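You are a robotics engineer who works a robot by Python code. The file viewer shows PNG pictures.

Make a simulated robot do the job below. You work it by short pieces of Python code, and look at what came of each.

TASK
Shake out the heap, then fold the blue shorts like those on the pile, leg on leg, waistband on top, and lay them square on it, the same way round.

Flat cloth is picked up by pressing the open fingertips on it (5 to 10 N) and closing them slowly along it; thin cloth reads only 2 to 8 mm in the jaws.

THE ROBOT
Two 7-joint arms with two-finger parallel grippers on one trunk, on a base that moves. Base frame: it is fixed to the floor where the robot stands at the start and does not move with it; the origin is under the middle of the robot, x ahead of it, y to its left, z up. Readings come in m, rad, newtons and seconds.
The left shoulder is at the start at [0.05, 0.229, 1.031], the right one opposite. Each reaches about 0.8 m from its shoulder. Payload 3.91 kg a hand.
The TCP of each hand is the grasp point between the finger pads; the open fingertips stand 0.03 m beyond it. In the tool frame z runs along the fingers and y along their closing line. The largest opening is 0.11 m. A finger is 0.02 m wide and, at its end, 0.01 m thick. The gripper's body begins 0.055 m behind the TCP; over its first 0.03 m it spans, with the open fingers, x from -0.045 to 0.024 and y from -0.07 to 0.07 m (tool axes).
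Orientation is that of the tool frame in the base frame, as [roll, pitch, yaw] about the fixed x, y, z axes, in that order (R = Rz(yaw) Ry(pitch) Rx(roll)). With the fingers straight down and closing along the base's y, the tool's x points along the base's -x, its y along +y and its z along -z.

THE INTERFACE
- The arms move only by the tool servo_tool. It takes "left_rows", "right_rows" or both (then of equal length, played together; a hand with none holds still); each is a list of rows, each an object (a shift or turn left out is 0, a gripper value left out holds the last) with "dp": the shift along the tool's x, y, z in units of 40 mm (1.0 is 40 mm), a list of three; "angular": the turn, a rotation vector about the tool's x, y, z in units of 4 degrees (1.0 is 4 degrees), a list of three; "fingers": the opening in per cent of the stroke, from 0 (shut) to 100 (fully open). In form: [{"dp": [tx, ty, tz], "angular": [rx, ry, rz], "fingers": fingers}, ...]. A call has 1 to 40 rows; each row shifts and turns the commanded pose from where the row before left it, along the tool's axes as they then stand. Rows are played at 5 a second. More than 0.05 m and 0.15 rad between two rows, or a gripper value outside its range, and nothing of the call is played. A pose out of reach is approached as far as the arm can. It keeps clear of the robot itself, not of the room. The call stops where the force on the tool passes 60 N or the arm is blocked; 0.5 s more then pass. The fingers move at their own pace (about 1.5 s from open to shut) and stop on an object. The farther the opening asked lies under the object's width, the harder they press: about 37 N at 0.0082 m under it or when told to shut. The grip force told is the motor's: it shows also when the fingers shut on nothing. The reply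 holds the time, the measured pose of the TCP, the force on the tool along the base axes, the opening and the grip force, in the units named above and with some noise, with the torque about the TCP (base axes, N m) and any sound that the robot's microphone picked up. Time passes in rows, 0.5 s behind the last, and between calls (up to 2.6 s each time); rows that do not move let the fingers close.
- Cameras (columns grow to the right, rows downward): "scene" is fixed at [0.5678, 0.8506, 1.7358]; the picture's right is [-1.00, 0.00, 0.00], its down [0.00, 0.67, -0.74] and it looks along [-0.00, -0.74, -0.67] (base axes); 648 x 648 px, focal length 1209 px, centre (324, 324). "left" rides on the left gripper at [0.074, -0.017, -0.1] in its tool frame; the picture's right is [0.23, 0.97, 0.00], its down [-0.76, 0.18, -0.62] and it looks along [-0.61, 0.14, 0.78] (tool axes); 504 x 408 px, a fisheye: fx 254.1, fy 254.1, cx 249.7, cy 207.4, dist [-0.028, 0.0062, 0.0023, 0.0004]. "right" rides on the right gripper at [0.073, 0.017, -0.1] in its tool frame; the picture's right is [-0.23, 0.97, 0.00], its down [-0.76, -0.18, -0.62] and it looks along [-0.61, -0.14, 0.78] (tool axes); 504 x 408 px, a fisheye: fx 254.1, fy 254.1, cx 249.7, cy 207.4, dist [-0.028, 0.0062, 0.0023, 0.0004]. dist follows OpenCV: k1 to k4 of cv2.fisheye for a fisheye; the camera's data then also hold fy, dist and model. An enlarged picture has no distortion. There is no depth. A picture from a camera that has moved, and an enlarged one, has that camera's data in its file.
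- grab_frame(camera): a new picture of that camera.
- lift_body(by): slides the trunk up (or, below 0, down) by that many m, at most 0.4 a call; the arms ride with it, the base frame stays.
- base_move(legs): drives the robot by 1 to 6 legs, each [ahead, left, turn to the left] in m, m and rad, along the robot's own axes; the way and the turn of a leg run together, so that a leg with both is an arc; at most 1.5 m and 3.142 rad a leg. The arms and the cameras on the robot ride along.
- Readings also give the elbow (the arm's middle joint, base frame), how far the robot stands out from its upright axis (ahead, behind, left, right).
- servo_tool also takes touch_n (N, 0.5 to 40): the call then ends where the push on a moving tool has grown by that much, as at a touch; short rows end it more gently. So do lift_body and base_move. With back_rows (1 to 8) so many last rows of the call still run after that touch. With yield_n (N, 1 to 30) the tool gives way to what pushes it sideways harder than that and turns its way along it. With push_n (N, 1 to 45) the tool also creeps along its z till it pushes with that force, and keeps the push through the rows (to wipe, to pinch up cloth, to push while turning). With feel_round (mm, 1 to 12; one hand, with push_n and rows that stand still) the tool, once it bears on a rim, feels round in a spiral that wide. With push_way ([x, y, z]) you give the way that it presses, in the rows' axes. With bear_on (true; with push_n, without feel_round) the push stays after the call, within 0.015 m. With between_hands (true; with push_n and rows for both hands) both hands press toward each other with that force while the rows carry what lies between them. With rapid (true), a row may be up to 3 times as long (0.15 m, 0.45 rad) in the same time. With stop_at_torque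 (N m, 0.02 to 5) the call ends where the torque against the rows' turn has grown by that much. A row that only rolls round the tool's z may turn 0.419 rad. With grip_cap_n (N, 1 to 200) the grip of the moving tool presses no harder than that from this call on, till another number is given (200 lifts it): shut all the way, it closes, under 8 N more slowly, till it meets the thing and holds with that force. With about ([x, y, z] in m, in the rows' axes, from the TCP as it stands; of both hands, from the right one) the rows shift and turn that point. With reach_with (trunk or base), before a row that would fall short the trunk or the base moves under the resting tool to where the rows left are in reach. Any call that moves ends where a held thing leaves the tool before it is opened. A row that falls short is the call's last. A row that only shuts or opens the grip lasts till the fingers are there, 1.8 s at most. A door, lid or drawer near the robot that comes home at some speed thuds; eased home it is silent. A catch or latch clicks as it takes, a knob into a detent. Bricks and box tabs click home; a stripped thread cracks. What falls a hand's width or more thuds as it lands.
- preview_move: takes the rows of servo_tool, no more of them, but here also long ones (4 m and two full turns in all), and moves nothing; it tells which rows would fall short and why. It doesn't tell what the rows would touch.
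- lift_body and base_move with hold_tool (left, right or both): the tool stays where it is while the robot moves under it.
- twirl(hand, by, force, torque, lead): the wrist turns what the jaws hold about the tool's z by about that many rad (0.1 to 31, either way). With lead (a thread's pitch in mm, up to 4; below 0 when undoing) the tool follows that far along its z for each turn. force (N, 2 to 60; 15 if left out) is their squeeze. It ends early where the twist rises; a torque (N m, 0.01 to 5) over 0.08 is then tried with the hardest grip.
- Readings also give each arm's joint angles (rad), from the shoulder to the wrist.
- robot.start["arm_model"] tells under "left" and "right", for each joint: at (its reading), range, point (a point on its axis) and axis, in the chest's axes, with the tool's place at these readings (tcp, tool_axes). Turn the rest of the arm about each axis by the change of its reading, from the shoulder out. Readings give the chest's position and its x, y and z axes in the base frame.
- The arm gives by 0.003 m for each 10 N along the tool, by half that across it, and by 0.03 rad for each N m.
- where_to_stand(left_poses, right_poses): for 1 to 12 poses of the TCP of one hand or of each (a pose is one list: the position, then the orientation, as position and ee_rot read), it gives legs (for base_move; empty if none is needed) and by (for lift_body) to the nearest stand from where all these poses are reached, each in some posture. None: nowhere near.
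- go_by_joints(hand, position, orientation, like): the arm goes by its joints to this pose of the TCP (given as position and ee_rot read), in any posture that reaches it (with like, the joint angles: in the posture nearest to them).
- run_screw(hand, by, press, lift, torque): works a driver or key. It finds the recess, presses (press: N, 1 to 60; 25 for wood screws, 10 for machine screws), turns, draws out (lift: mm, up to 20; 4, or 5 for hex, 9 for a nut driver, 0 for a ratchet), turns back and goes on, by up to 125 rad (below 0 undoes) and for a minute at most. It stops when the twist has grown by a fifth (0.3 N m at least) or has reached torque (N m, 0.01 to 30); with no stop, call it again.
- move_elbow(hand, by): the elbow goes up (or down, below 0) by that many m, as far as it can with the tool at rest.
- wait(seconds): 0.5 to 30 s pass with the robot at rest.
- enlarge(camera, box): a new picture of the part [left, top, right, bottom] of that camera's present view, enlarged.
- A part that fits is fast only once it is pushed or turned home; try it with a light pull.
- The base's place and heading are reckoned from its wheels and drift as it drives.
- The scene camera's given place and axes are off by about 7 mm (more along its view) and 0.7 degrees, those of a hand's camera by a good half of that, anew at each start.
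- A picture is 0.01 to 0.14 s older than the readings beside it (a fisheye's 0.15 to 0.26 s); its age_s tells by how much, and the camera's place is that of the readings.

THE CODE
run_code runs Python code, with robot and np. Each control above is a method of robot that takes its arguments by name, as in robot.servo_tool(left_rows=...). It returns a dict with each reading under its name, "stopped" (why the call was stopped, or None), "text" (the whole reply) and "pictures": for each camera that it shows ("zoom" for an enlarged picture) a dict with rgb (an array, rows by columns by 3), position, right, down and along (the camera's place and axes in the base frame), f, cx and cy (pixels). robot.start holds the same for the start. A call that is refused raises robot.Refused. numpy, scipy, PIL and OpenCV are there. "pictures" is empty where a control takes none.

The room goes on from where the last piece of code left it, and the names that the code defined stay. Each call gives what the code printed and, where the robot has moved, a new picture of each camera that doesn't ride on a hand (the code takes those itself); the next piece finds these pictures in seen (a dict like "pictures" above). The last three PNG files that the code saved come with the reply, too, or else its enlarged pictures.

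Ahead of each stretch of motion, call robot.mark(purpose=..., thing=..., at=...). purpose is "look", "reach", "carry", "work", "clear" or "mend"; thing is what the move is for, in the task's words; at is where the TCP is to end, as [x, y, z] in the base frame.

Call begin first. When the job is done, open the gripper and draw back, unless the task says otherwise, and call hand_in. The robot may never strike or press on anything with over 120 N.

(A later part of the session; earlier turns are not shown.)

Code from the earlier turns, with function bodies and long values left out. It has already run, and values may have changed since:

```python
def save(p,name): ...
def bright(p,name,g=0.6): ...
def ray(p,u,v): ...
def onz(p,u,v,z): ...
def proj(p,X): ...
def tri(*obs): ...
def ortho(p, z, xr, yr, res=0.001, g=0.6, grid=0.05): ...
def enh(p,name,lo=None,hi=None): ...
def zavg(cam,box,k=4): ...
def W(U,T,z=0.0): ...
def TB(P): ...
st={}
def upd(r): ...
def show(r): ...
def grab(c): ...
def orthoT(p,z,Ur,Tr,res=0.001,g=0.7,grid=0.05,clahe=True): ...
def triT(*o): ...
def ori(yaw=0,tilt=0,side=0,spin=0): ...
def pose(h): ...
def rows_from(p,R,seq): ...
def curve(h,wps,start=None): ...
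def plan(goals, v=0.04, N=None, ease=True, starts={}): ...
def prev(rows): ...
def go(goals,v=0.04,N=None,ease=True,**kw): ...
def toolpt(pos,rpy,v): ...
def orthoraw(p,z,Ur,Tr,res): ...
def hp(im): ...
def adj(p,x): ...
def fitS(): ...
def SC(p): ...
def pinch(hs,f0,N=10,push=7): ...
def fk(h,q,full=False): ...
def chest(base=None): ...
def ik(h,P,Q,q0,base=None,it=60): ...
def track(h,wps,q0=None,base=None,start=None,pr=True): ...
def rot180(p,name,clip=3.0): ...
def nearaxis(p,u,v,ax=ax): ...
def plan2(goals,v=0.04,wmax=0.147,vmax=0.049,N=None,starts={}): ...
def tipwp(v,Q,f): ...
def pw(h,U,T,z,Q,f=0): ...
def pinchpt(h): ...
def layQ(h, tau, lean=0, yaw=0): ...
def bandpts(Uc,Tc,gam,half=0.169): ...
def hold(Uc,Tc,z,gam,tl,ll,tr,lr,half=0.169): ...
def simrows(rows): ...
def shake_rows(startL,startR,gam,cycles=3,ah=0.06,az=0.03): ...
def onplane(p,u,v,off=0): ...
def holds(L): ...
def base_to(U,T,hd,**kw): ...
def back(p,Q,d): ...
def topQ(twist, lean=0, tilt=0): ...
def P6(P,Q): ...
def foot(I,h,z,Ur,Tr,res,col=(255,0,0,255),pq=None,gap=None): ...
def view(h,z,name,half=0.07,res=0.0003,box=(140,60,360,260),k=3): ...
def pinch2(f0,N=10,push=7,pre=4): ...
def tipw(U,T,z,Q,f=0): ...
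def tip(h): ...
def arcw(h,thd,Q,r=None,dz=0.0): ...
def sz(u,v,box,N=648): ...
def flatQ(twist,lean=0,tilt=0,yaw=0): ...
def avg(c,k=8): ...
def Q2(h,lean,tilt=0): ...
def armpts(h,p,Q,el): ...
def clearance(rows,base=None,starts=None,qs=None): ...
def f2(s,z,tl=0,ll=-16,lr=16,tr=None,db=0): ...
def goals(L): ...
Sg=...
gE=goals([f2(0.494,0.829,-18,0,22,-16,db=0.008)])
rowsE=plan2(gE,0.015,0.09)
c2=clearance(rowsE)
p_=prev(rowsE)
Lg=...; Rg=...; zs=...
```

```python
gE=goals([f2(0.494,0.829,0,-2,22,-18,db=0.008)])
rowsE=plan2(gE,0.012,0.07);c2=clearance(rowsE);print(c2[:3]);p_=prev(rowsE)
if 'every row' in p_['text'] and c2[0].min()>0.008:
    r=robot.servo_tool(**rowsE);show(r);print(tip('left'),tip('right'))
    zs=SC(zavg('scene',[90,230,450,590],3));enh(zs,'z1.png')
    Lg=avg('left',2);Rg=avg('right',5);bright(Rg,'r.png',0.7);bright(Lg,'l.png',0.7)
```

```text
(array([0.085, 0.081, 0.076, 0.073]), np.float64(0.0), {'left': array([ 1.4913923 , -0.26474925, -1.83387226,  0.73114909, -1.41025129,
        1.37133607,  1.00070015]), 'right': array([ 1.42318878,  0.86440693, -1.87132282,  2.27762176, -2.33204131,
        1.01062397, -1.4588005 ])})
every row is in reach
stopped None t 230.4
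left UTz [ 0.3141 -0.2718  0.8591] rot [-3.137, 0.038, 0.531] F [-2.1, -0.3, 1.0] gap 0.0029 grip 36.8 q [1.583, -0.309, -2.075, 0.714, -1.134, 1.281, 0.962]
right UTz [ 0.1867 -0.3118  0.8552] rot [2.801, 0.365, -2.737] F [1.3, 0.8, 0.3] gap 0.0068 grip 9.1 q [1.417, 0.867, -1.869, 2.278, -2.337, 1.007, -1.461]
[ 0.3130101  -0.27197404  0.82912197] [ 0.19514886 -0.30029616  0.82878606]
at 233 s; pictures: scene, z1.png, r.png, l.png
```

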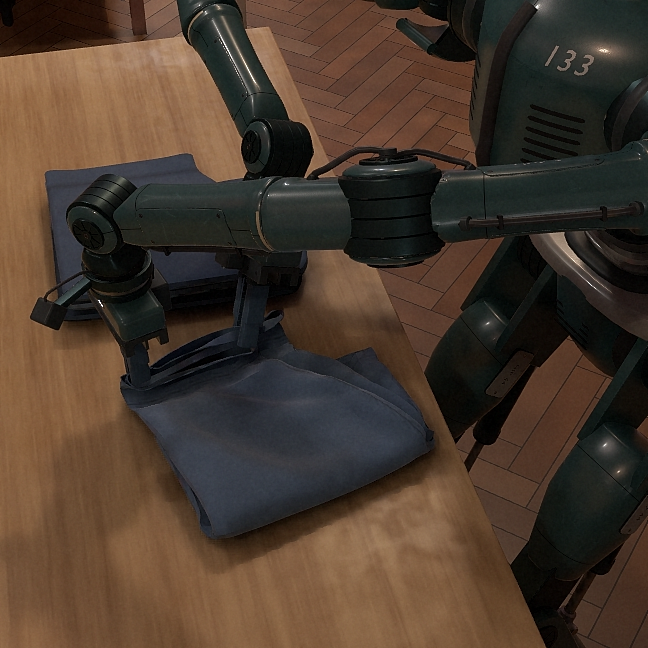

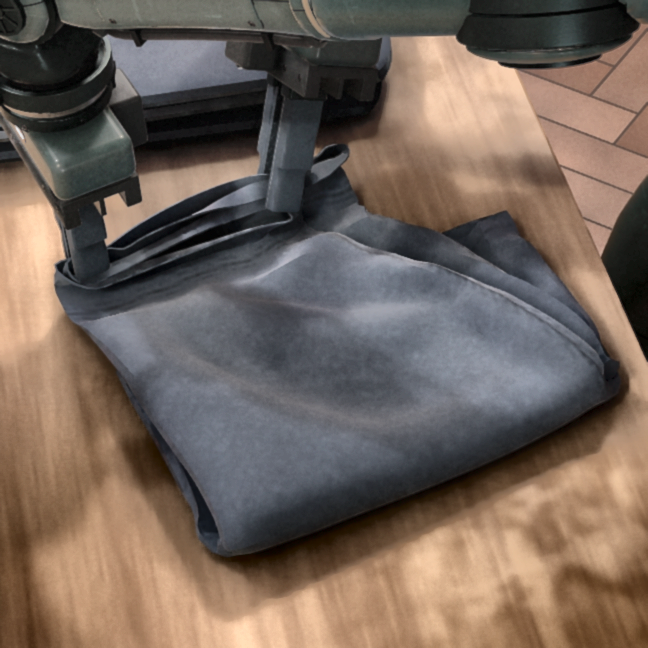

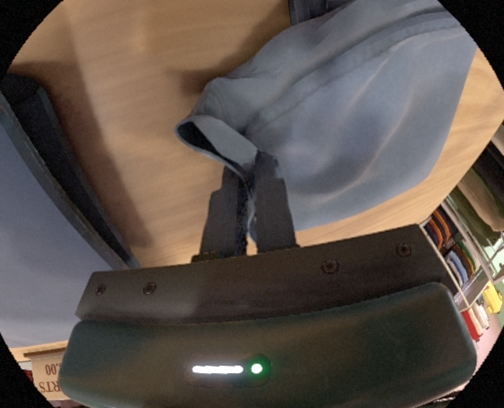

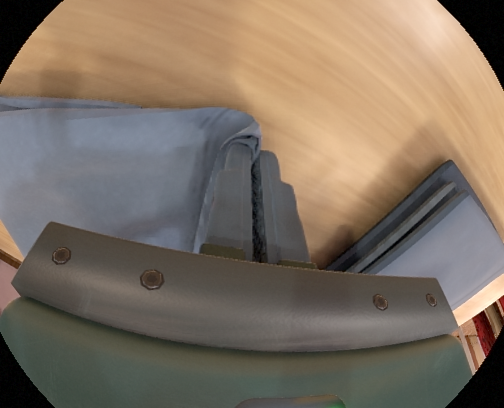

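```python
def f2f(s,z,tl,ll,lr,tr,f,db=0.008):
    a,b=f2(s,z,tl,ll,lr,tr,db);return (a[0],a[1],f),(b[0],b[1],f)
L=[f2f(0.500,0.829,1,-2,22,-17,12),f2f(0.507,0.829,3,-1,22,-16,22),f2f(0.519,0.829,6,0,22,-13,24),f2f(0.531,0.832,9,1,22,-10,24),f2f(0.538,0.845,11,2,21,-7,24)]
gl=goals(L);rows={h_+'_rows':rows_from(*pose(h_),gl[h_]) for h_ in gl}
g={'left':[tipw(0.315,-0.29,0.90,Q2('left',0,8),35),tipw(0.29,-0.19,0.96,Q2('left',0,3),45)],'right':[tipw(0.185,-0.325,0.90,Q2('right',17,-3),35),tipw(0.10,-0.23,0.96,Q2('right',8,0),45)]}
r2=plan2(g,0.035,0.12,starts={h_:gl[h_][-1][:2] for h_ in gl});rows={k:rows[k]+r2[k] for k in rows}
c2=clearance(rows);print(c2[:2]);p_=prev(rows)
if 'every row' in p_['text'] and c2[0].min()>0.008:
    robot.mark(purpose='clear',thing='blue shorts (let go of the waistband)',at=g['left'][-1][0].tolist())
    r=robot.servo_tool(**rows);show(r)
    Sg=SC(grab('scene'));Lg=avg('left',2);Rg=avg('right',6)
    zs=SC(zavg('scene',[90,230,450,590],3));enh(zs,'z1.png')
    orthoT(Lg,0.825,(-0.05,0.42),(-0.42,0.05),res=0.0007).save('o1.png')
    orthoT(Rg,0.825,(-0.05,0.42),(-0.42,0.05),res=0.0007).save('o2.png')
```

```text
(array([0.073, 0.071, 0.069, 0.068, 0.064, 0.066, 0.07 , 0.075, 0.082,
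       0.087, 0.086, 0.085, 0.085]), np.float64(0.0))
every row is in reach
stopped None t 236.9
left UTz [ 0.2897 -0.1869  0.9888] rot [3.08, -0.003, 0.527] F [-0.1, 0.4, 0.2] gap 0.0493 grip 0.1 q [1.904, 0.093, -1.965, 1.244, -1.103, 1.302, 1.044]
right UTz [ 0.0962 -0.2312  0.9899] rot [3.14, 0.133, -2.611] F [-0.1, 0.0, -0.1] gap 0.0499 grip 0.0 q [1.789, 0.311, -1.621, 2.149, -1.517, 1.501, -1.325]
at 237 s; pictures: scene, z1.png, o1.png, o2.png
```

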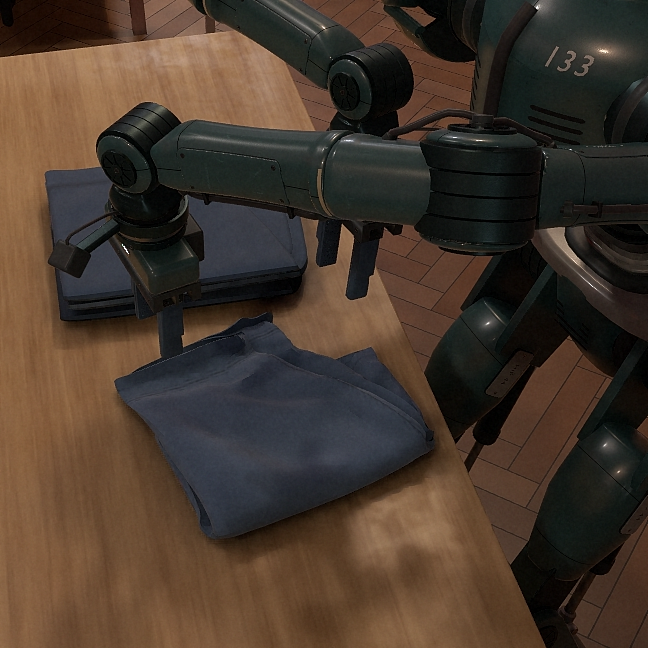

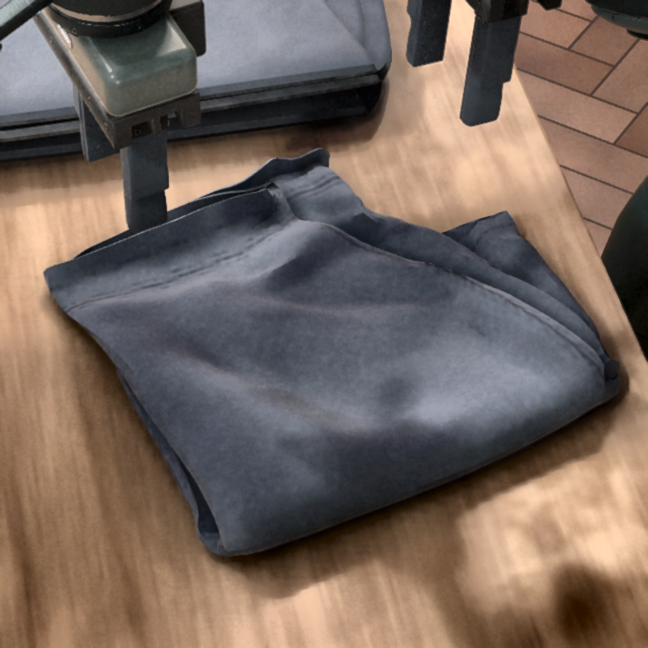

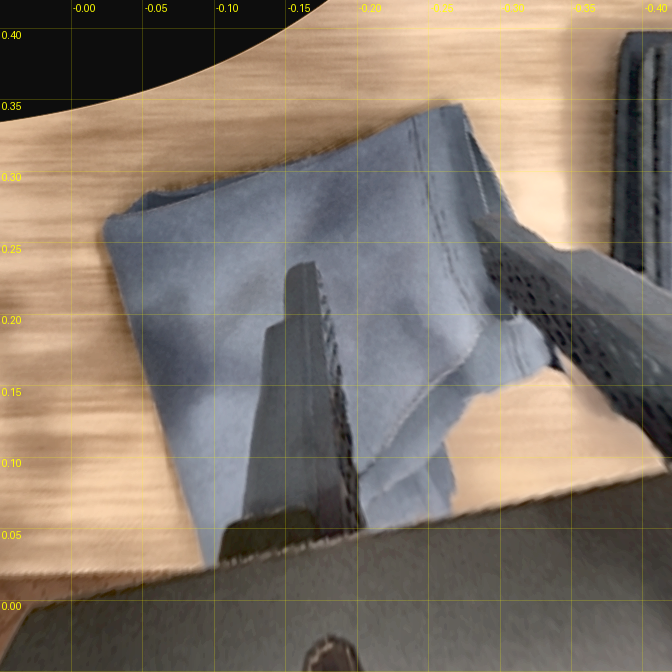

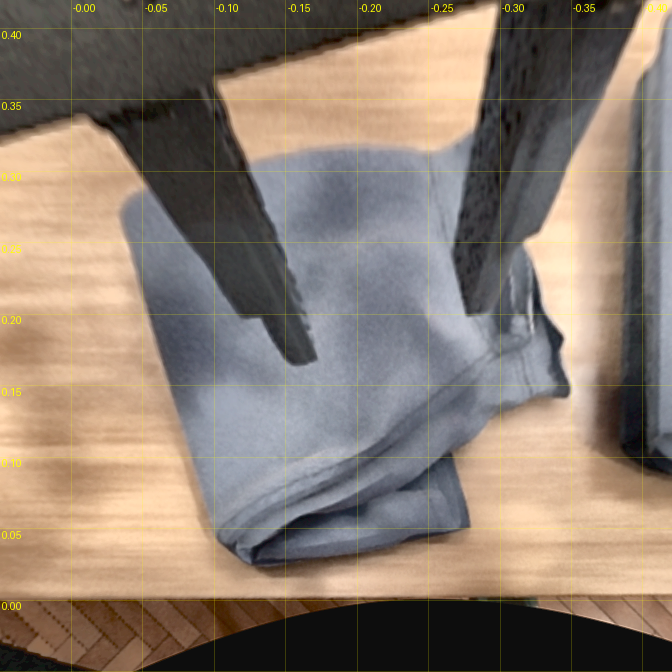

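```python
zr=zavg('right',[230,20,430,220],8);enh(zr,'z1.png');bright(Rg,'r.png',0.7)
zl=zavg('left',[0,20,230,230],2);enh(zl,'z2.png')
qL,qR=np.array(st['left_joint angles']),np.array(st['right_joint angles'])
def QT(h,tilt,lean,yaw): return flatQ(180 if h=='left' else 0,lean,tilt,yaw)
def test(base,pts):
    q={'left':qL.copy(),'right':qR.copy()};print('--',base)
    for (Uc,Tc,z,gam,tl,ll,tr,lr) in pts:
        a,b=bandpts(Uc,Tc,gam,0.088);P={};s=''
        for h_,c_,t_,l_ in(('left',a,tl,ll),('right',b,tr,lr)):
            w=tipw(*c_,z,QT(h_,t_,l_,gam));q[h_],e,el=ik(h_,w[0],w[1],q[h_],base,it=150);P[h_]=armpts(h_,w[0],w[1],W(*el));s+=' %s %s %.3f'%(h_[0],q[h_].round(2),e)
        print(Tc,s,'clear %.3f'%min(np.linalg.norm(x-y)-ra-rb for x,ra in P['left'] for y,rb in P['right']))
for base in[(-0.25,0.0,10,1.14),(-0.27,0.0,0,1.14)]:
    test(base,[(0.155,-0.04,0.86,17.5,30,-3,30,5),(0.16,-0.085,0.832,17.5,45,-3,45,5),(0.19,-0.16,1.13,17.5,45,0,35,12)])
for base in[(-0.2,-0.36,-8,1.14),(-0.19,-0.38,-15,1.14)]:
    test(base,[(0.25,-0.55,1.14,0,45,5,35,15),(0.25,-0.68,1.11,0,55,12,40,18),(0.25,-0.55,0.99,0,50,5,42,10),(0.25,-0.43,0.875,0,45,-3,45,5)])
```

```text
-- (-0.25, 0.0, 10, 1.14)
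-0.04  l [ 1.63  0.19 -1.95  1.43 -1.2   0.73  1.18] 0.000 r [ 1.71  0.21 -2.02  2.17 -1.65  1.68 -1.35] 0.000 clear 0.096
-0.085  l [ 1.43  0.2  -1.87  1.39 -1.22  0.5   1.03] 0.000 r [ 1.71  0.06 -2.25  2.1  -1.64  1.7  -1.29] 0.000 clear 0.096
-0.16  l [ 1.93 -0.03 -1.61  1.13 -0.99  0.92  1.24] 0.000 r [ 2.71  0.68 -2.05  2.31 -1.15  1.8  -2.04] 0.000 clear 0.106
-- (-0.27, 0.0, 0, 1.14)
-0.04  l [ 1.67  0.4  -2.01  1.54 -1.24  0.68  1.25] 0.000 r [ 1.71  0.07 -1.99  1.99 -1.69  1.67 -1.56] 0.000 clear 0.096
-0.085  l [ 1.47  0.4  -1.93  1.5  -1.26  0.43  1.12] 0.000 r [ 1.72 -0.07 -2.22  1.93 -1.68  1.69 -1.5 ] 0.000 clear 0.096
-0.16  l [ 1.96  0.19 -1.69  1.26 -1.01  0.88  1.31] 0.000 r [ 2.6   0.49 -2.02  2.13 -1.24  1.69 -2.17] 0.000 clear 0.106
-- (-0.2, -0.36, -8, 1.14)
-0.55  l [ 1.94  0.21 -1.65  1.18 -0.95  0.96  1.08] 0.000 r [ 2.6   0.28 -2.02  1.95 -1.14  1.69 -2.04] 0.000 clear 0.101
-0.68  l [ 1.86 -0.1  -1.72  0.98 -1.07  0.62  1.23] 0.000 r [ 2.63  0.63 -2.23  2.21 -1.47  1.66 -2.15] 0.000 clear 0.084
-0.55  l [ 1.68  0.29 -1.76  1.36 -1.08  0.61  1.02] 0.000 r [ 2.26  0.09 -2.16  2.01 -1.33  1.6  -1.73] 0.000 clear 0.088
-0.43  l [ 1.44  0.53 -1.72  1.36 -0.98  0.78  0.63] 0.000 r [ 1.79 -0.3  -2.13  1.53 -1.39  1.76 -1.61] 0.000 clear 0.069
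-- (-0.19, -0.38, -15, 1.14)
-0.55  l [ 2.    0.47 -1.72  1.44 -1.    0.91  1.2 ] 0.000 r [ 2.54  0.14 -1.92  1.85 -1.14  1.69 -2.06] 0.000 clear 0.101
-0.68  l [ 1.95  0.16 -1.83  1.3  -1.19  0.52  1.47] 0.000 r [ 2.56  0.46 -2.13  2.13 -1.44  1.61 -2.14] 0.000 clear 0.084
-0.55  l [ 1.75  0.54 -1.85  1.6  -1.16  0.53  1.16] 0.000 r [ 2.25 -0.08 -2.09  1.9  -1.31  1.6  -1.78] 0.000 clear 0.088
-0.43  l [ 1.48  0.79 -1.78  1.58 -1.    0.7   0.68] 0.000 r [ 1.68 -0.38 -2.03  1.39 -1.51  1.88 -1.68] 0.027 clear 0.081
at 237 s; pictures: z1.png, r.png, z2.png
```

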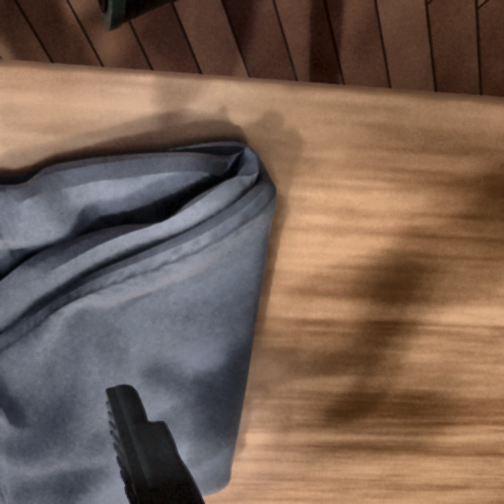

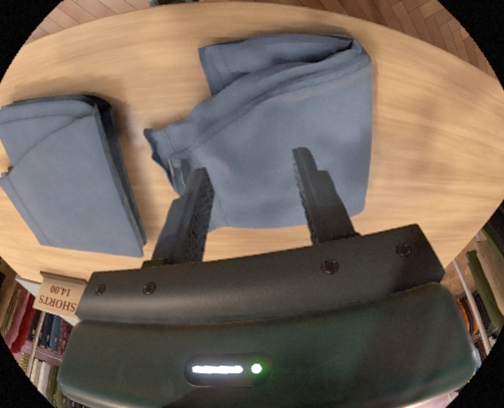

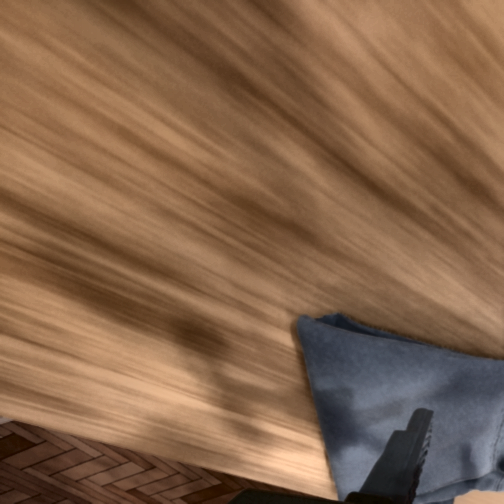

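```python
robot.mark(purpose='reach',thing='folded blue shorts (at the fold)',at=W(0.235,-0.04,0.85).tolist())
r=base_to(-0.25,-0.03,10);print(tip('left'),tip('right'))
Sg=SC(grab('scene'));Lg2=avg('left',2);Rg2=avg('right',6);bright(Rg2,'r.png',0.7)
orthoT(Lg2,0.82,(-0.05,0.42),(-0.36,0.1),res=0.0007).save('o1.png')
orthoT(Rg2,0.82,(-0.05,0.42),(-0.36,0.1),res=0.0007).save('o2.png')
```

```text
stopped None t 239.9
left UTz [0.2583 0.0365 0.9887] rot [3.081, -0.002, 0.44] F [0.0, 0.1, 0.6] gap 0.0493 grip 0.1 q [1.902, 0.091, -1.963, 1.243, -1.103, 1.302, 1.044]
right UTz [0.062  0.0094 0.9898] rot [3.136, 0.134, -2.698] F [0.0, -0.6, 0.0] gap 0.0499 grip 0.0 q [1.789, 0.312, -1.623, 2.15, -1.518, 1.499, -1.326]
base [-0.248 -0.032  0.   ] 10.1
[0.25865316 0.03469418 0.95875512] [0.06588568 0.01034286 0.9600694 ]
at 240 s; pictures: scene, r.png, o1.png, o2.png
```

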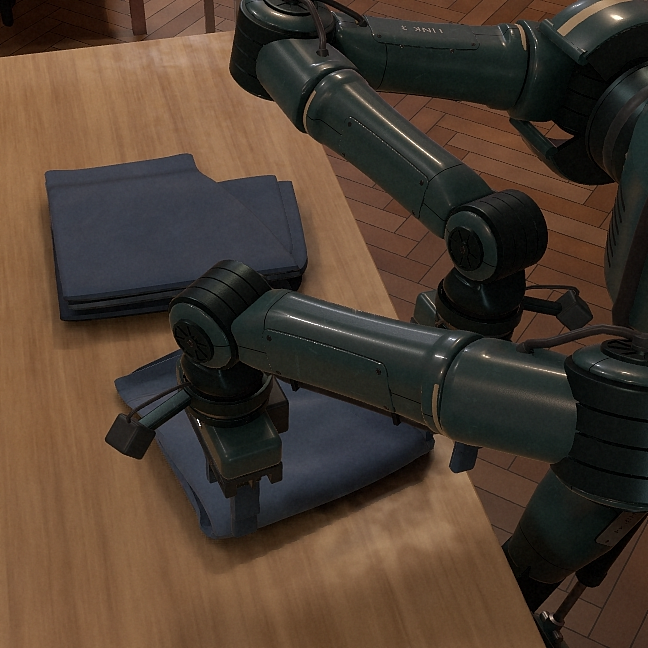

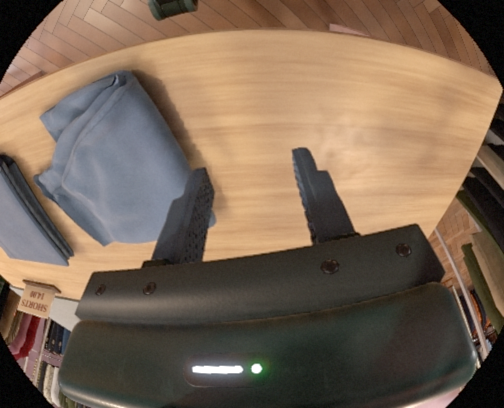

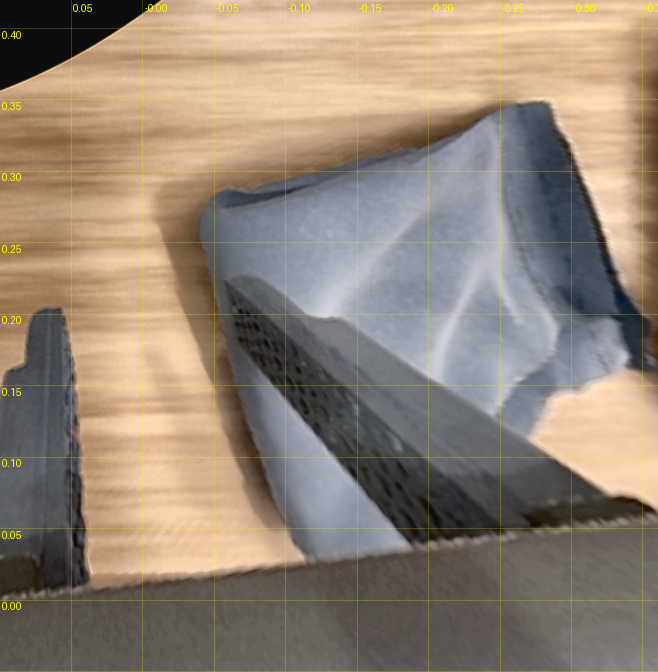

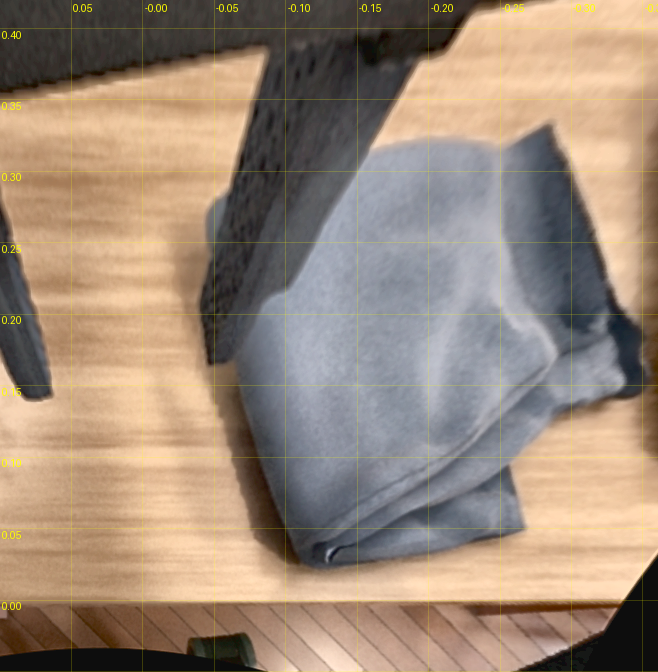

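```python
GT=15.5
b4=np.array([np.cos(np.radians(GT)),np.sin(np.radians(GT))]);e4=np.array([np.sin(np.radians(GT)),-np.cos(np.radians(GT))])
EL=np.array([0.235,-0.0475]);ER=EL-0.166*b4;print(ER)
def f3(s,z,tilt=45,f=55,ll=0,lr=0):
    return tipw(*(EL+s*e4),z,QT('left',tilt,ll,GT),f),tipw(*(ER+s*e4),z,QT('right',tilt,lr,GT),f)
g=goals([f3(-0.025,0.885,30,55,0,3),f3(0.0,0.848)])
rows=plan2(g,0.03,0.11);c2=clearance(rows);print(c2[:3]);p_=prev(rows)
if 'every row' in p_['text'] and c2[0].min()>0.008:
    r=robot.servo_tool(**rows);show(r)
    r=go(goals([f3(0.003,0.832)]),N=4,ease=False,touch_n=2.5);print(tip('left'),tip('right'))
    enh(zavg('left',[120,30,400,260],2),'z1.png');enh(zavg('right',[100,30,380,260],4),'z2.png')
```

```text
[ 0.07503734 -0.09186157]
(array([0.091, 0.09 , 0.087, 0.084, 0.078, 0.073, 0.068, 0.064, 0.063,
       0.062]), np.float64(0.0), {'left': array([ 1.48657961,  0.34681895, -1.89415957,  1.54742721, -1.25637294,
        0.47940782,  1.04221404]), 'right': array([ 1.75303473, -0.07609397, -2.18148238,  1.88648465, -1.40637588,
        1.69262245, -1.37570704])})
every row is in reach
stopped None t 242.4
left UTz [ 0.2298 -0.0261  0.8688] rot [2.351, 0.0, 0.52] F [0.1, 0.7, 0.6] gap 0.0603 grip 0.1 q [1.475, 0.351, -1.885, 1.546, -1.264, 0.48, 1.038]
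right UTz [ 0.0697 -0.0716  0.8696] rot [-2.354, -0.005, -2.621] F [-0.1, -1.2, -0.2] gap 0.0609 grip 0.1 q [1.686, -0.03, -2.126, 1.887, -1.459, 1.773, -1.37]
stopped None t 243.7
left UTz [ 0.2296 -0.0302  0.8539] rot [2.36, 0.002, 0.518] F [-0.2, 0.7, 0.6] gap 0.0603 grip 0.0 q [1.449, 0.326, -1.894, 1.515, -1.271, 0.473, 1.028]
right UTz [ 0.0702 -0.0738  0.8531] rot [-2.358, 0.005, -2.621] F [0.0, -0.8, -0.3] gap 0.0609 grip 0.0 q [1.656, -0.037, -2.157, 1.873, -1.497, 1.749, -1.356]
[ 0.23515417 -0.05060757  0.83260627] [ 0.07595913 -0.09417215  0.8318488 ]
at 244 s; pictures: scene, z1.png, z2.png
```

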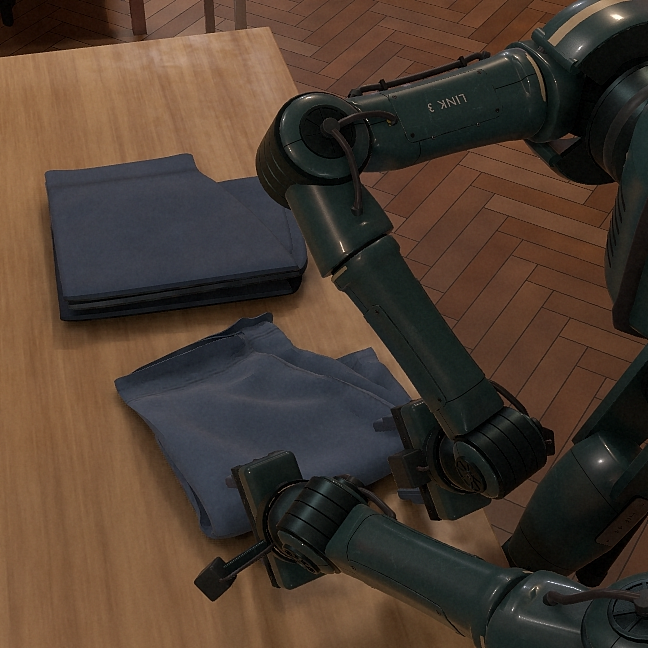

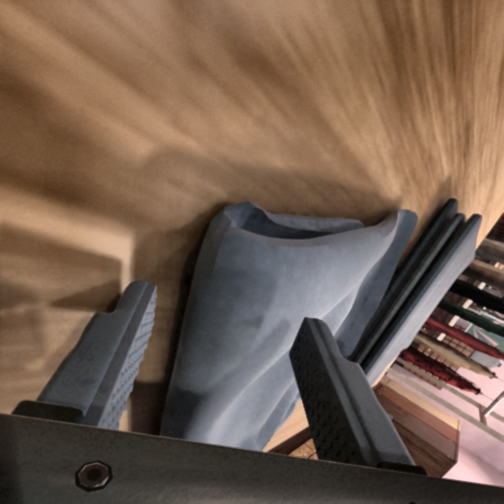

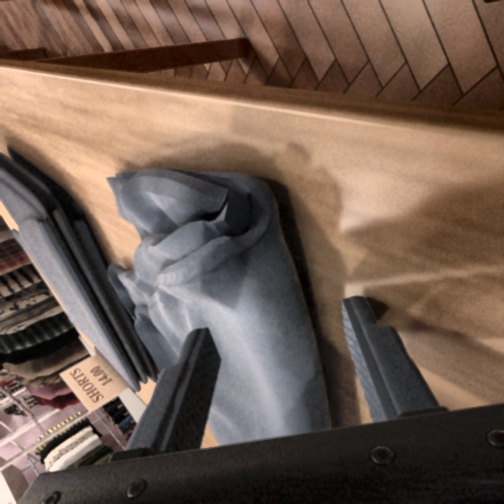

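```python
import inspect
print(tip('left'),tip('right'))
print(st.keys())
```

```text
[ 0.23515417 -0.05060757  0.83260627] [ 0.07595913 -0.09417215  0.8318488 ]
dict_keys(['stopped', 'time', 'left_position', 'left_ee_rot', 'left_contact_force', 'left_moment', 'left_finger_gap', 'left_finger_force', 'left_joint angles', 'left_elbow', 'right_position', 'right_ee_rot', 'right_contact_force', 'right_moment', 'right_finger_gap', 'right_finger_force', 'right_joint angles', 'right_elbow', 'trunk travel left (down, up)', 'robot x, y, heading', 'stands out', 'chest position', 'chest axes', "left joints allow a turn about the tool's z of", 'stopped in row 7 (left hand)', 'left_mean force', 'right_mean force', "right joints allow a turn about the tool's z of", 'stopped in row 5 (right hand)'])
at 244 s; pictures: none, as the robot has not moved
```

```python
ps=SC(avg('scene',6))
orthoT(ps,0.82,(-0.05,0.55),(-0.8,0.15),res=0.001).save('s.png')
enh(avg('left',4),'l.png');enh(avg('right',4),'r.png')
print(EL,ER,e4,b4,GT)
print(st['left_joint angles'],st['right_joint angles'],st['trunk travel left (down, up)'])
```

```text
[ 0.235  -0.0475] [ 0.07503734 -0.09186157] [ 0.26723838 -0.96363045] [0.96363045 0.26723838] 15.5
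[1.449, 0.326, -1.894, 1.515, -1.271, 0.473, 1.028] [1.656, -0.037, -2.157, 1.873, -1.497, 1.749, -1.356] [-0.36, 0.143]
at 244 s; pictures: s.png, l.png, r.png
```

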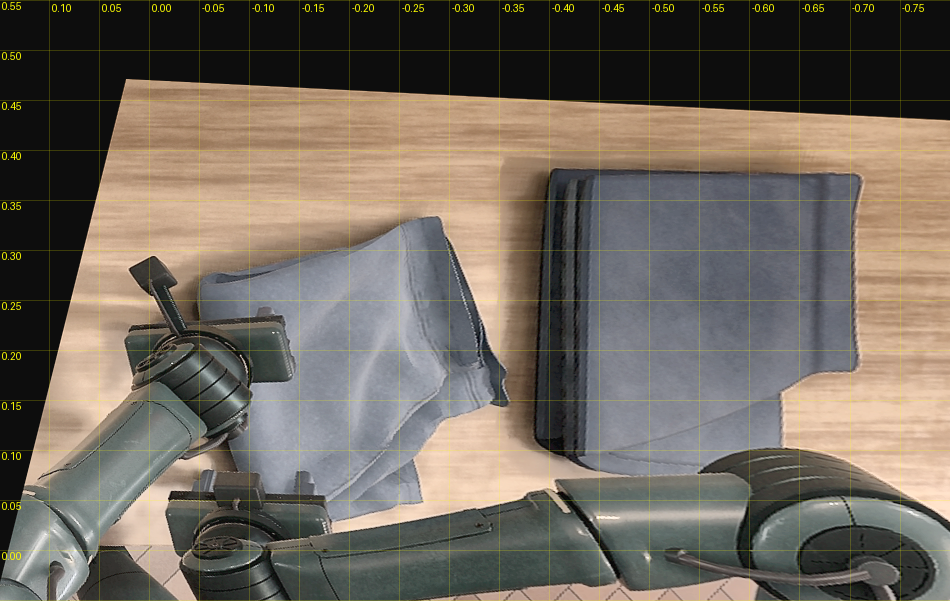

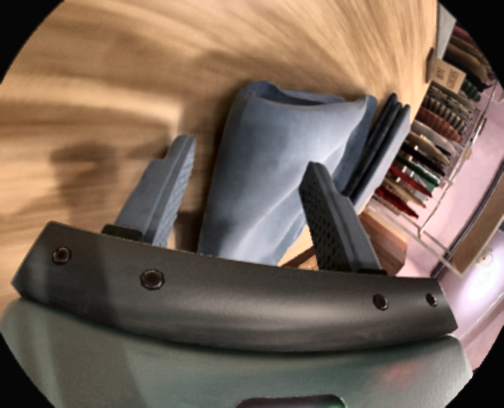

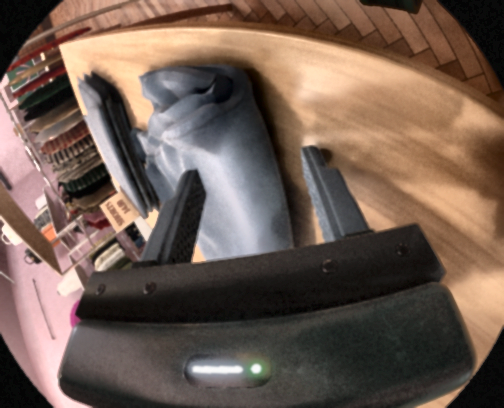

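```python
a,b=f3(0.036,0.832)
robot.mark(purpose='reach',thing='folded blue shorts',at=[float(x) for x in (a[0]+b[0])/2])
rows={}
for h in('left','right'):
    p,Q=pose(h);d=W(*e4,0)-W(0,0,0)
    dl=Q.inv().apply(d)
    steps=[0,0,0.002,0.003,0.004,0.004,0.004,0.004,0.004,0.003,0.002]
    rows[h+'_rows']=[{'dp':[float(x) for x in dl*s/0.04]} for s in steps]
print('every row' in robot.preview_move(**rows)['text'])
r=robot.servo_tool(**rows,push_n=3);show(r);print(r['text'])
enh(avg('left',4),'l.png');enh(avg('right',4),'r.png')
ps=SC(avg('scene',6))
orthoT(ps,0.82,(-0.05,0.55),(-0.8,0.15),res=0.001).save('s.png')
```

```text
True
stopped None t 246.2
left UTz [ 0.2378 -0.0611  0.8512] rot [2.361, 0.002, 0.518] F [-0.3, 1.2, 0.6] gap 0.0603 grip 0.5 q [1.44, 0.229, -1.892, 1.431, -1.276, 0.471, 1.058]
right UTz [ 0.078  -0.103   0.8527] rot [-2.36, 0.007, -2.622] F [0.0, -0.7, -0.3] gap 0.0609 grip 0.1 q [1.679, 0.045, -2.194, 1.95, -1.538, 1.724, -1.361]
time: 246.2
left_position: [0.6409, 0.1003, 0.8512]
left_ee_rot: [2.361, 0.002, 0.518]
left_contact_force: [-0.3, 1.2, 0.6]
left_moment: [0.01, 0.04, -0.05]
left_finger_gap: 0.0603
left_finger_force: 0.5
left_joint angles: [1.44, 0.229, -1.892, 1.431, -1.276, 0.471, 1.058]
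left_elbow: [0.368, 0.406, 1.0941]
right_position: [0.4964, 0.0202, 0.8527]
right_ee_rot: [-2.36, 0.007, -2.622]
right_contact_force: [0.0, -0.7, -0.3]
right_moment: [0.11, 0.0, 0.12]
right_finger_gap: 0.0609
right_finger_force: 0.1
right_joint angles: [1.679, 0.045, -2.194, 1.95, -1.538, 1.724, -1.361]
right_elbow: [0.584, -0.0529, 1.162]
left joints allow a turn about the tool's z of: [4.014, -3.491]
right joints allow a turn about the tool's z of: [4.363, -1.571]
trunk travel left (down, up): [-0.36, 0.143]
robot x, y, heading: [0.1628, 0.0083, 0.427]
stands out: [0.56, 0.3, 0.35, 0.3]
chest position: [0.1631, 0.0045, 1.1406]
chest axes: [[0.9103, 0.4139, 0.0], [-0.4139, 0.9103, 0.0001], [0.0, -0.0001, 1.0]]
at 246 s; pictures: scene, l.png, r.png, s.png
```

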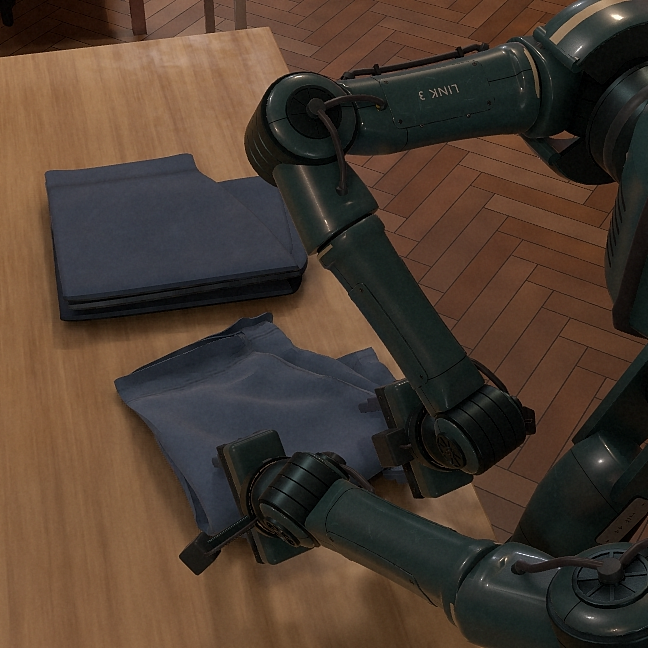

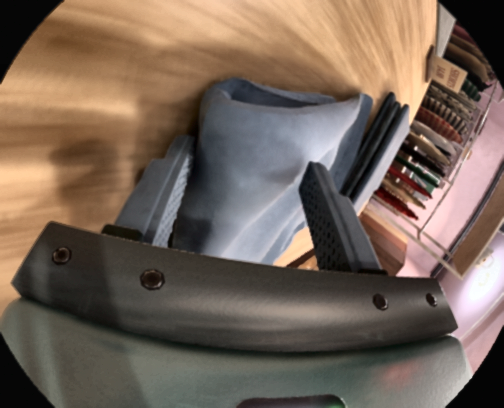

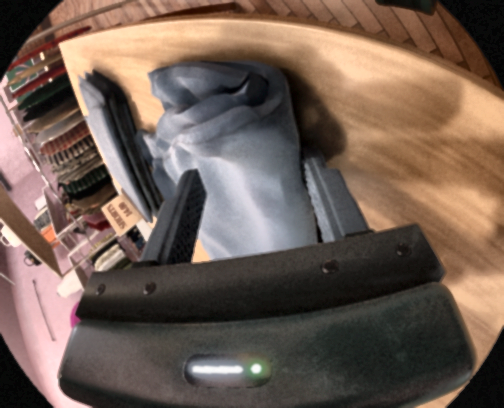

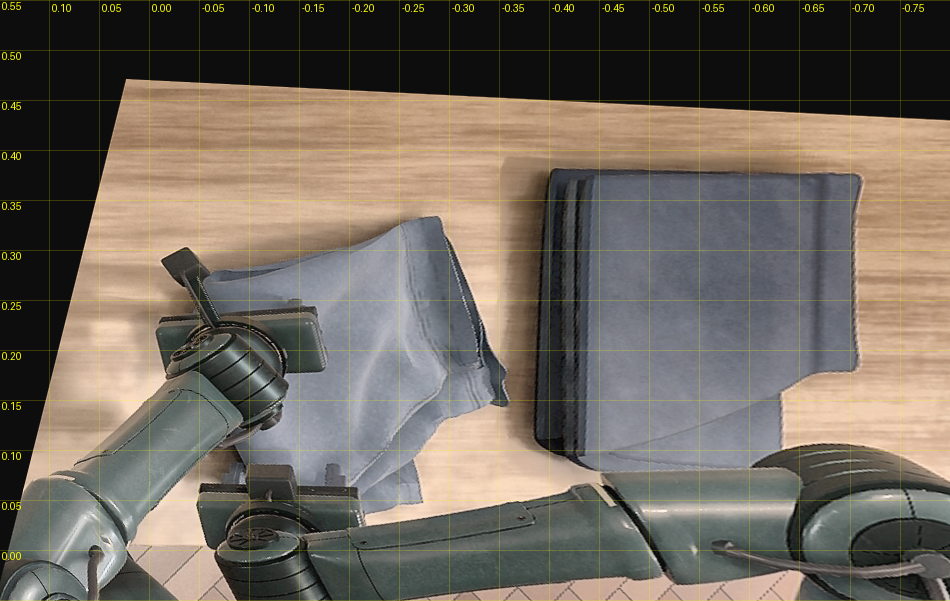

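```python
print(tip('left'),tip('right'))
enh(zavg('left',[110,50,390,270],3),'l.png');enh(zavg('right',[120,40,400,260],3),'r.png')
```

```text
[ 0.24337386 -0.08147576  0.82988514] [ 0.08378931 -0.12336309  0.83140675]
at 246 s; pictures: l.png, r.png
```

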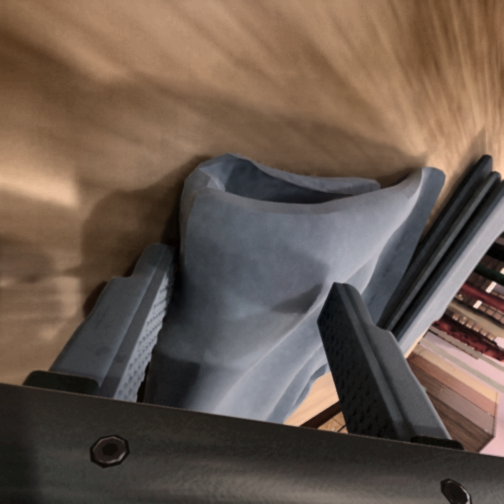

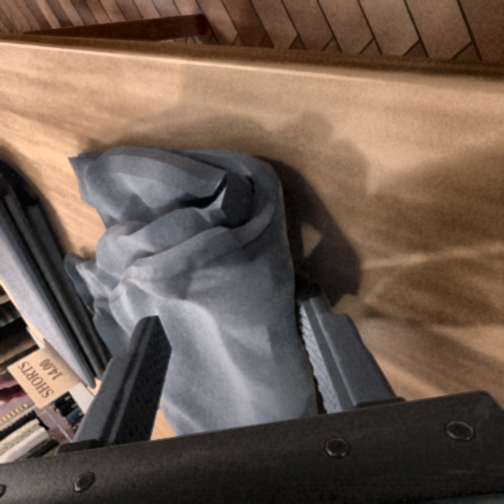

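```python
rows={}
fs=np.linspace(55,0,13)[1:]
for h in('left','right'):
    p,Q=pose(h);d=W(*e4,0)-W(0,0,0)
    R=[]
    for i,f in enumerate(fs):
        dv=np.array([0,0,-0.00175])+d*0.0003 if i<10 else np.zeros(3)
        R.append({'dp':[float(x) for x in Q.inv().apply(dv)/0.04],'fingers':float(f)})
    rows[h+'_rows']=R+[{'fingers':0.0}]*2
print('every row' in robot.preview_move(**rows)['text'])
r=robot.servo_tool(**rows);show(r)
print(tip('left'),tip('right'))
enh(zavg('left',[110,50,390,270],3),'l.png');enh(zavg('right',[120,40,400,260],3),'r.png')
ps=SC(avg('scene',6))
orthoT(ps,0.82,(-0.05,0.55),(-0.8,0.15),res=0.001).save('s.png')
```

```text
True
stopped None t 249.5
left UTz [ 0.2379 -0.0651  0.8359] rot [2.353, -0.001, 0.524] F [-1.5, 1.3, 6.2] gap 0.0103 grip 31.3 q [1.403, 0.209, -1.899, 1.4, -1.285, 0.445, 1.044]
right UTz [ 0.0788 -0.1061  0.8361] rot [-2.355, 0.003, -2.62] F [0.0, 0.3, 3.7] gap 0.0097 grip 33.4 q [1.642, 0.038, -2.225, 1.923, -1.571, 1.705, -1.365]
[ 0.24373069 -0.08554221  0.81475468] [ 0.08453807 -0.1265605   0.81491225]
at 251 s; pictures: scene, l.png, r.png, s.png
```

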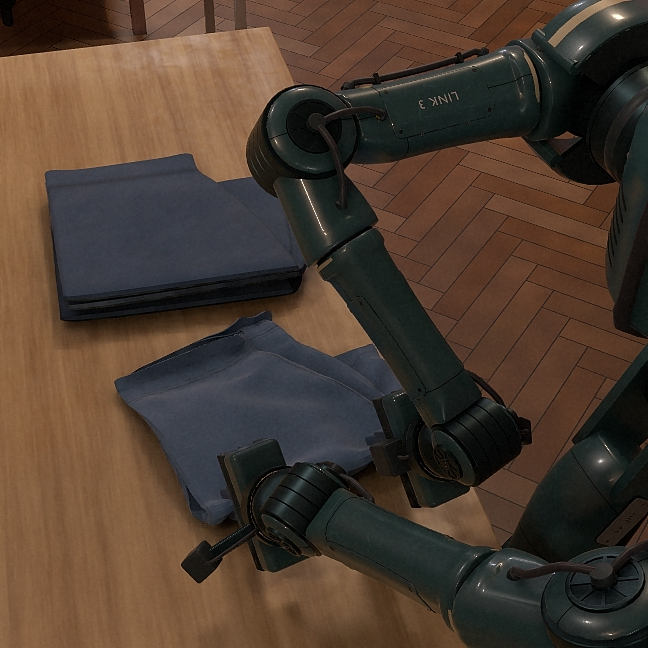

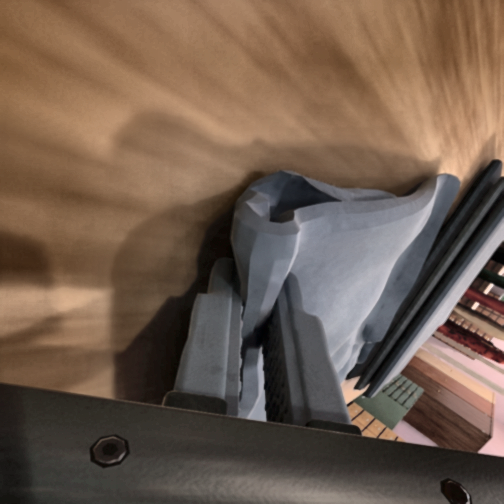

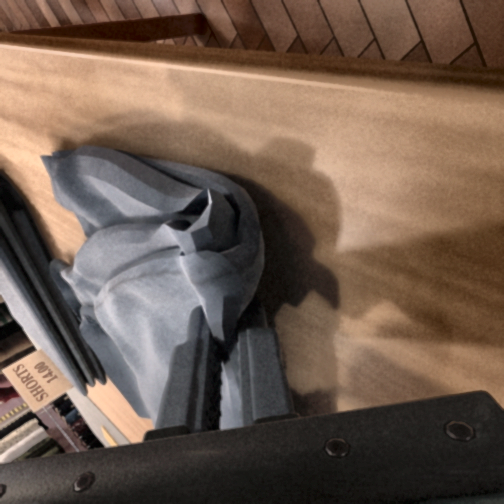

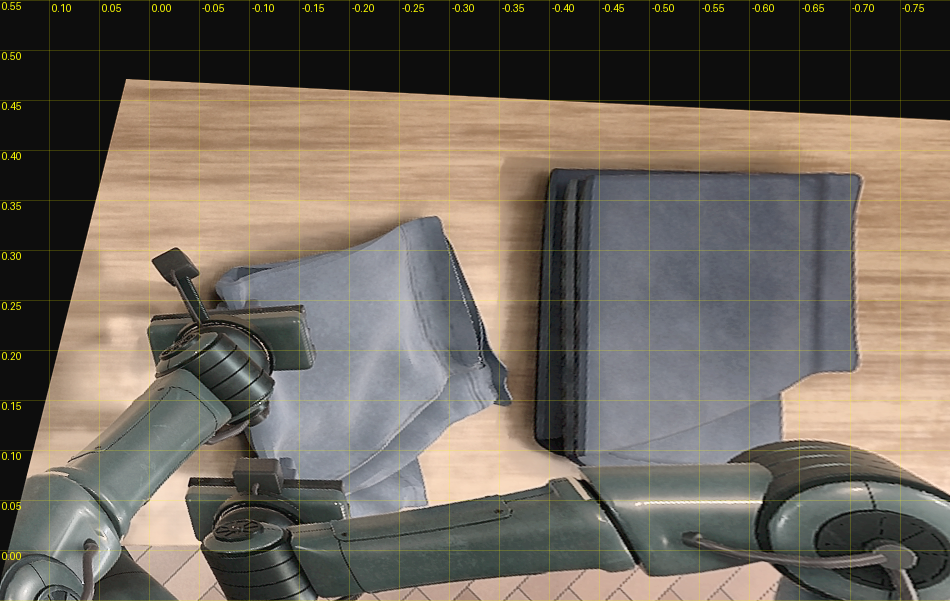

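```python
def pair(Uc,Tc,z,gam,tl=45,ll=0,tr=45,lr=0,half=0.0825,f=0,dz=0):
    a,b=bandpts(Uc,Tc,gam,half)
    return tipw(*a,z+dz,QT('left',tl,ll,gam),f),tipw(*b,z-dz,QT('right',tr,lr,gam),f)
a,b=tip('left'),tip('right');c=(a+b)/2;print(c,np.degrees(np.arctan2(a[1]-b[1],a[0]-b[0])),np.linalg.norm(a-b))
G=goals([pair(0.168,-0.118,0.89,15)])
robot.mark(purpose='carry',thing='folded blue shorts',at=[float(x) for x in W(0.25,-0.40,0.89)])
rows=plan2(G,v=0.018)
print(len(rows['left_rows']),'every row' in robot.preview_move(**rows)['text'],clearance(rows)[:2])
r=robot.servo_tool(**rows);show(r)
enh(zavg('left',[90,30,410,280],3),'l.png');enh(zavg('right',[100,20,420,270],3),'r.png')
bright(zavg('scene',[80,260,480,620],4),'s.png',0.6)
```

```text
[ 0.16413438 -0.10605136  0.81483346] 14.448803491887684 0.16439225945939906
7 True (array([0.06 , 0.06 , 0.061, 0.061, 0.061, 0.061, 0.061]), np.float64(0.0))
stopped None t 253.3
left UTz [ 0.2436 -0.077   0.9079] rot [2.361, 0.0, 0.508] F [-0.7, -0.4, -0.7] gap 0.0099 grip 29.5 q [1.543, 0.206, -1.845, 1.454, -1.241, 0.548, 1.121]
right UTz [ 0.082  -0.1201  0.9104] rot [-2.356, 0.005, -2.634] F [0.8, -0.4, -1.0] gap 0.0092 grip 32.0 q [1.81, 0.145, -2.115, 2.066, -1.447, 1.787, -1.386]
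at 254 s; pictures: scene, l.png, r.png, s.png
```

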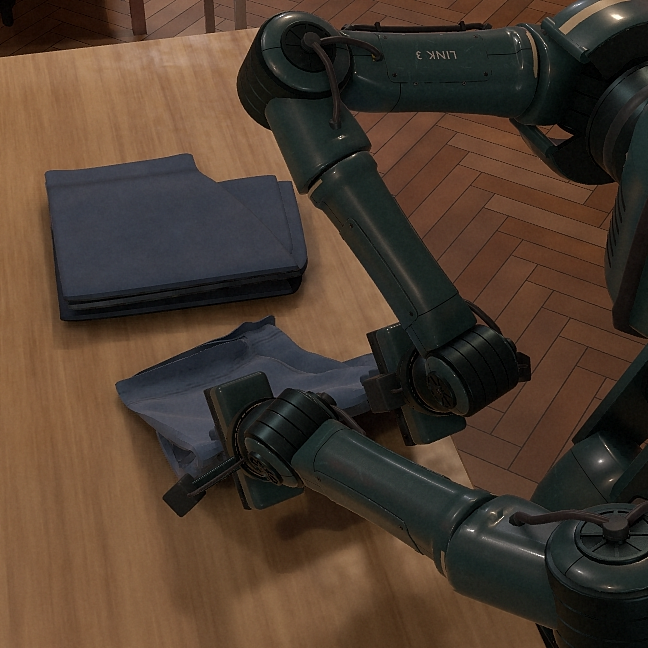

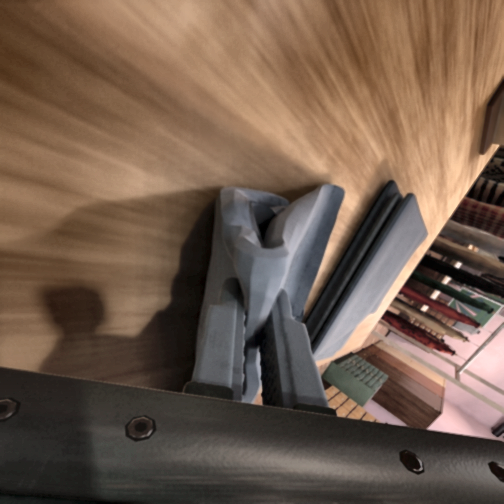

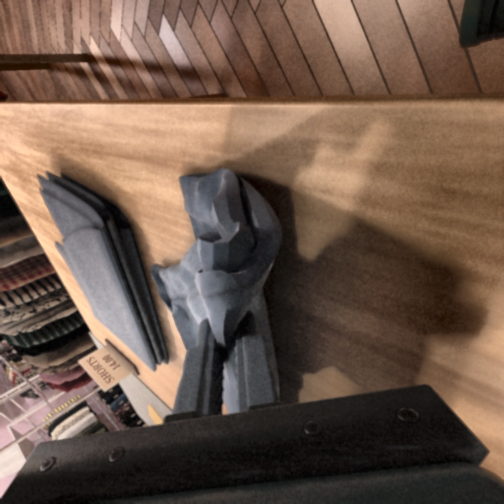

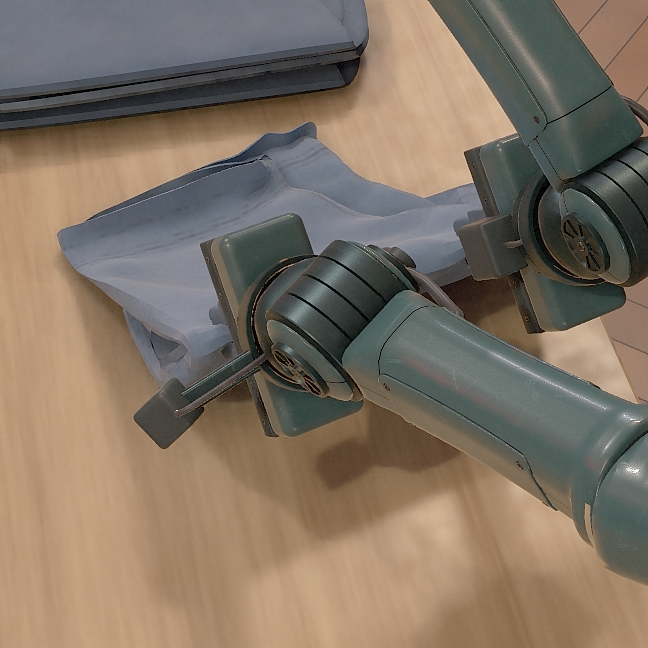

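```python
enh(zavg('left',[200,130,320,250],4),'l.png');enh(zavg('right',[180,110,310,240],4),'r.png')
G=goals([pair(0.18,-0.15,1.0,15,45,0,41,5),pair(0.19,-0.17,1.145,15,45,0,35,12)])
rows=plan2(G,v=0.03)
pv=robot.preview_move(**rows)['text']
print(len(rows['left_rows']),'every row' in pv,clearance(rows)[:3]);print(pv)
```

```text
11 True (array([0.065, 0.067, 0.07 , 0.073, 0.076, 0.08 , 0.085, 0.089, 0.092,
       0.094, 0.095]), np.float64(0.0), {'left': array([ 1.92007675,  0.01994558, -1.55588888,  1.14999348, -0.98188563,
        0.99013704,  1.18019352]), 'right': array([ 2.72125378,  0.54004319, -2.05124859,  2.19499836, -1.07277331,
        1.77701026, -2.01089727])})
every row is in reach
at 254 s; pictures: scene, l.png, r.png
```

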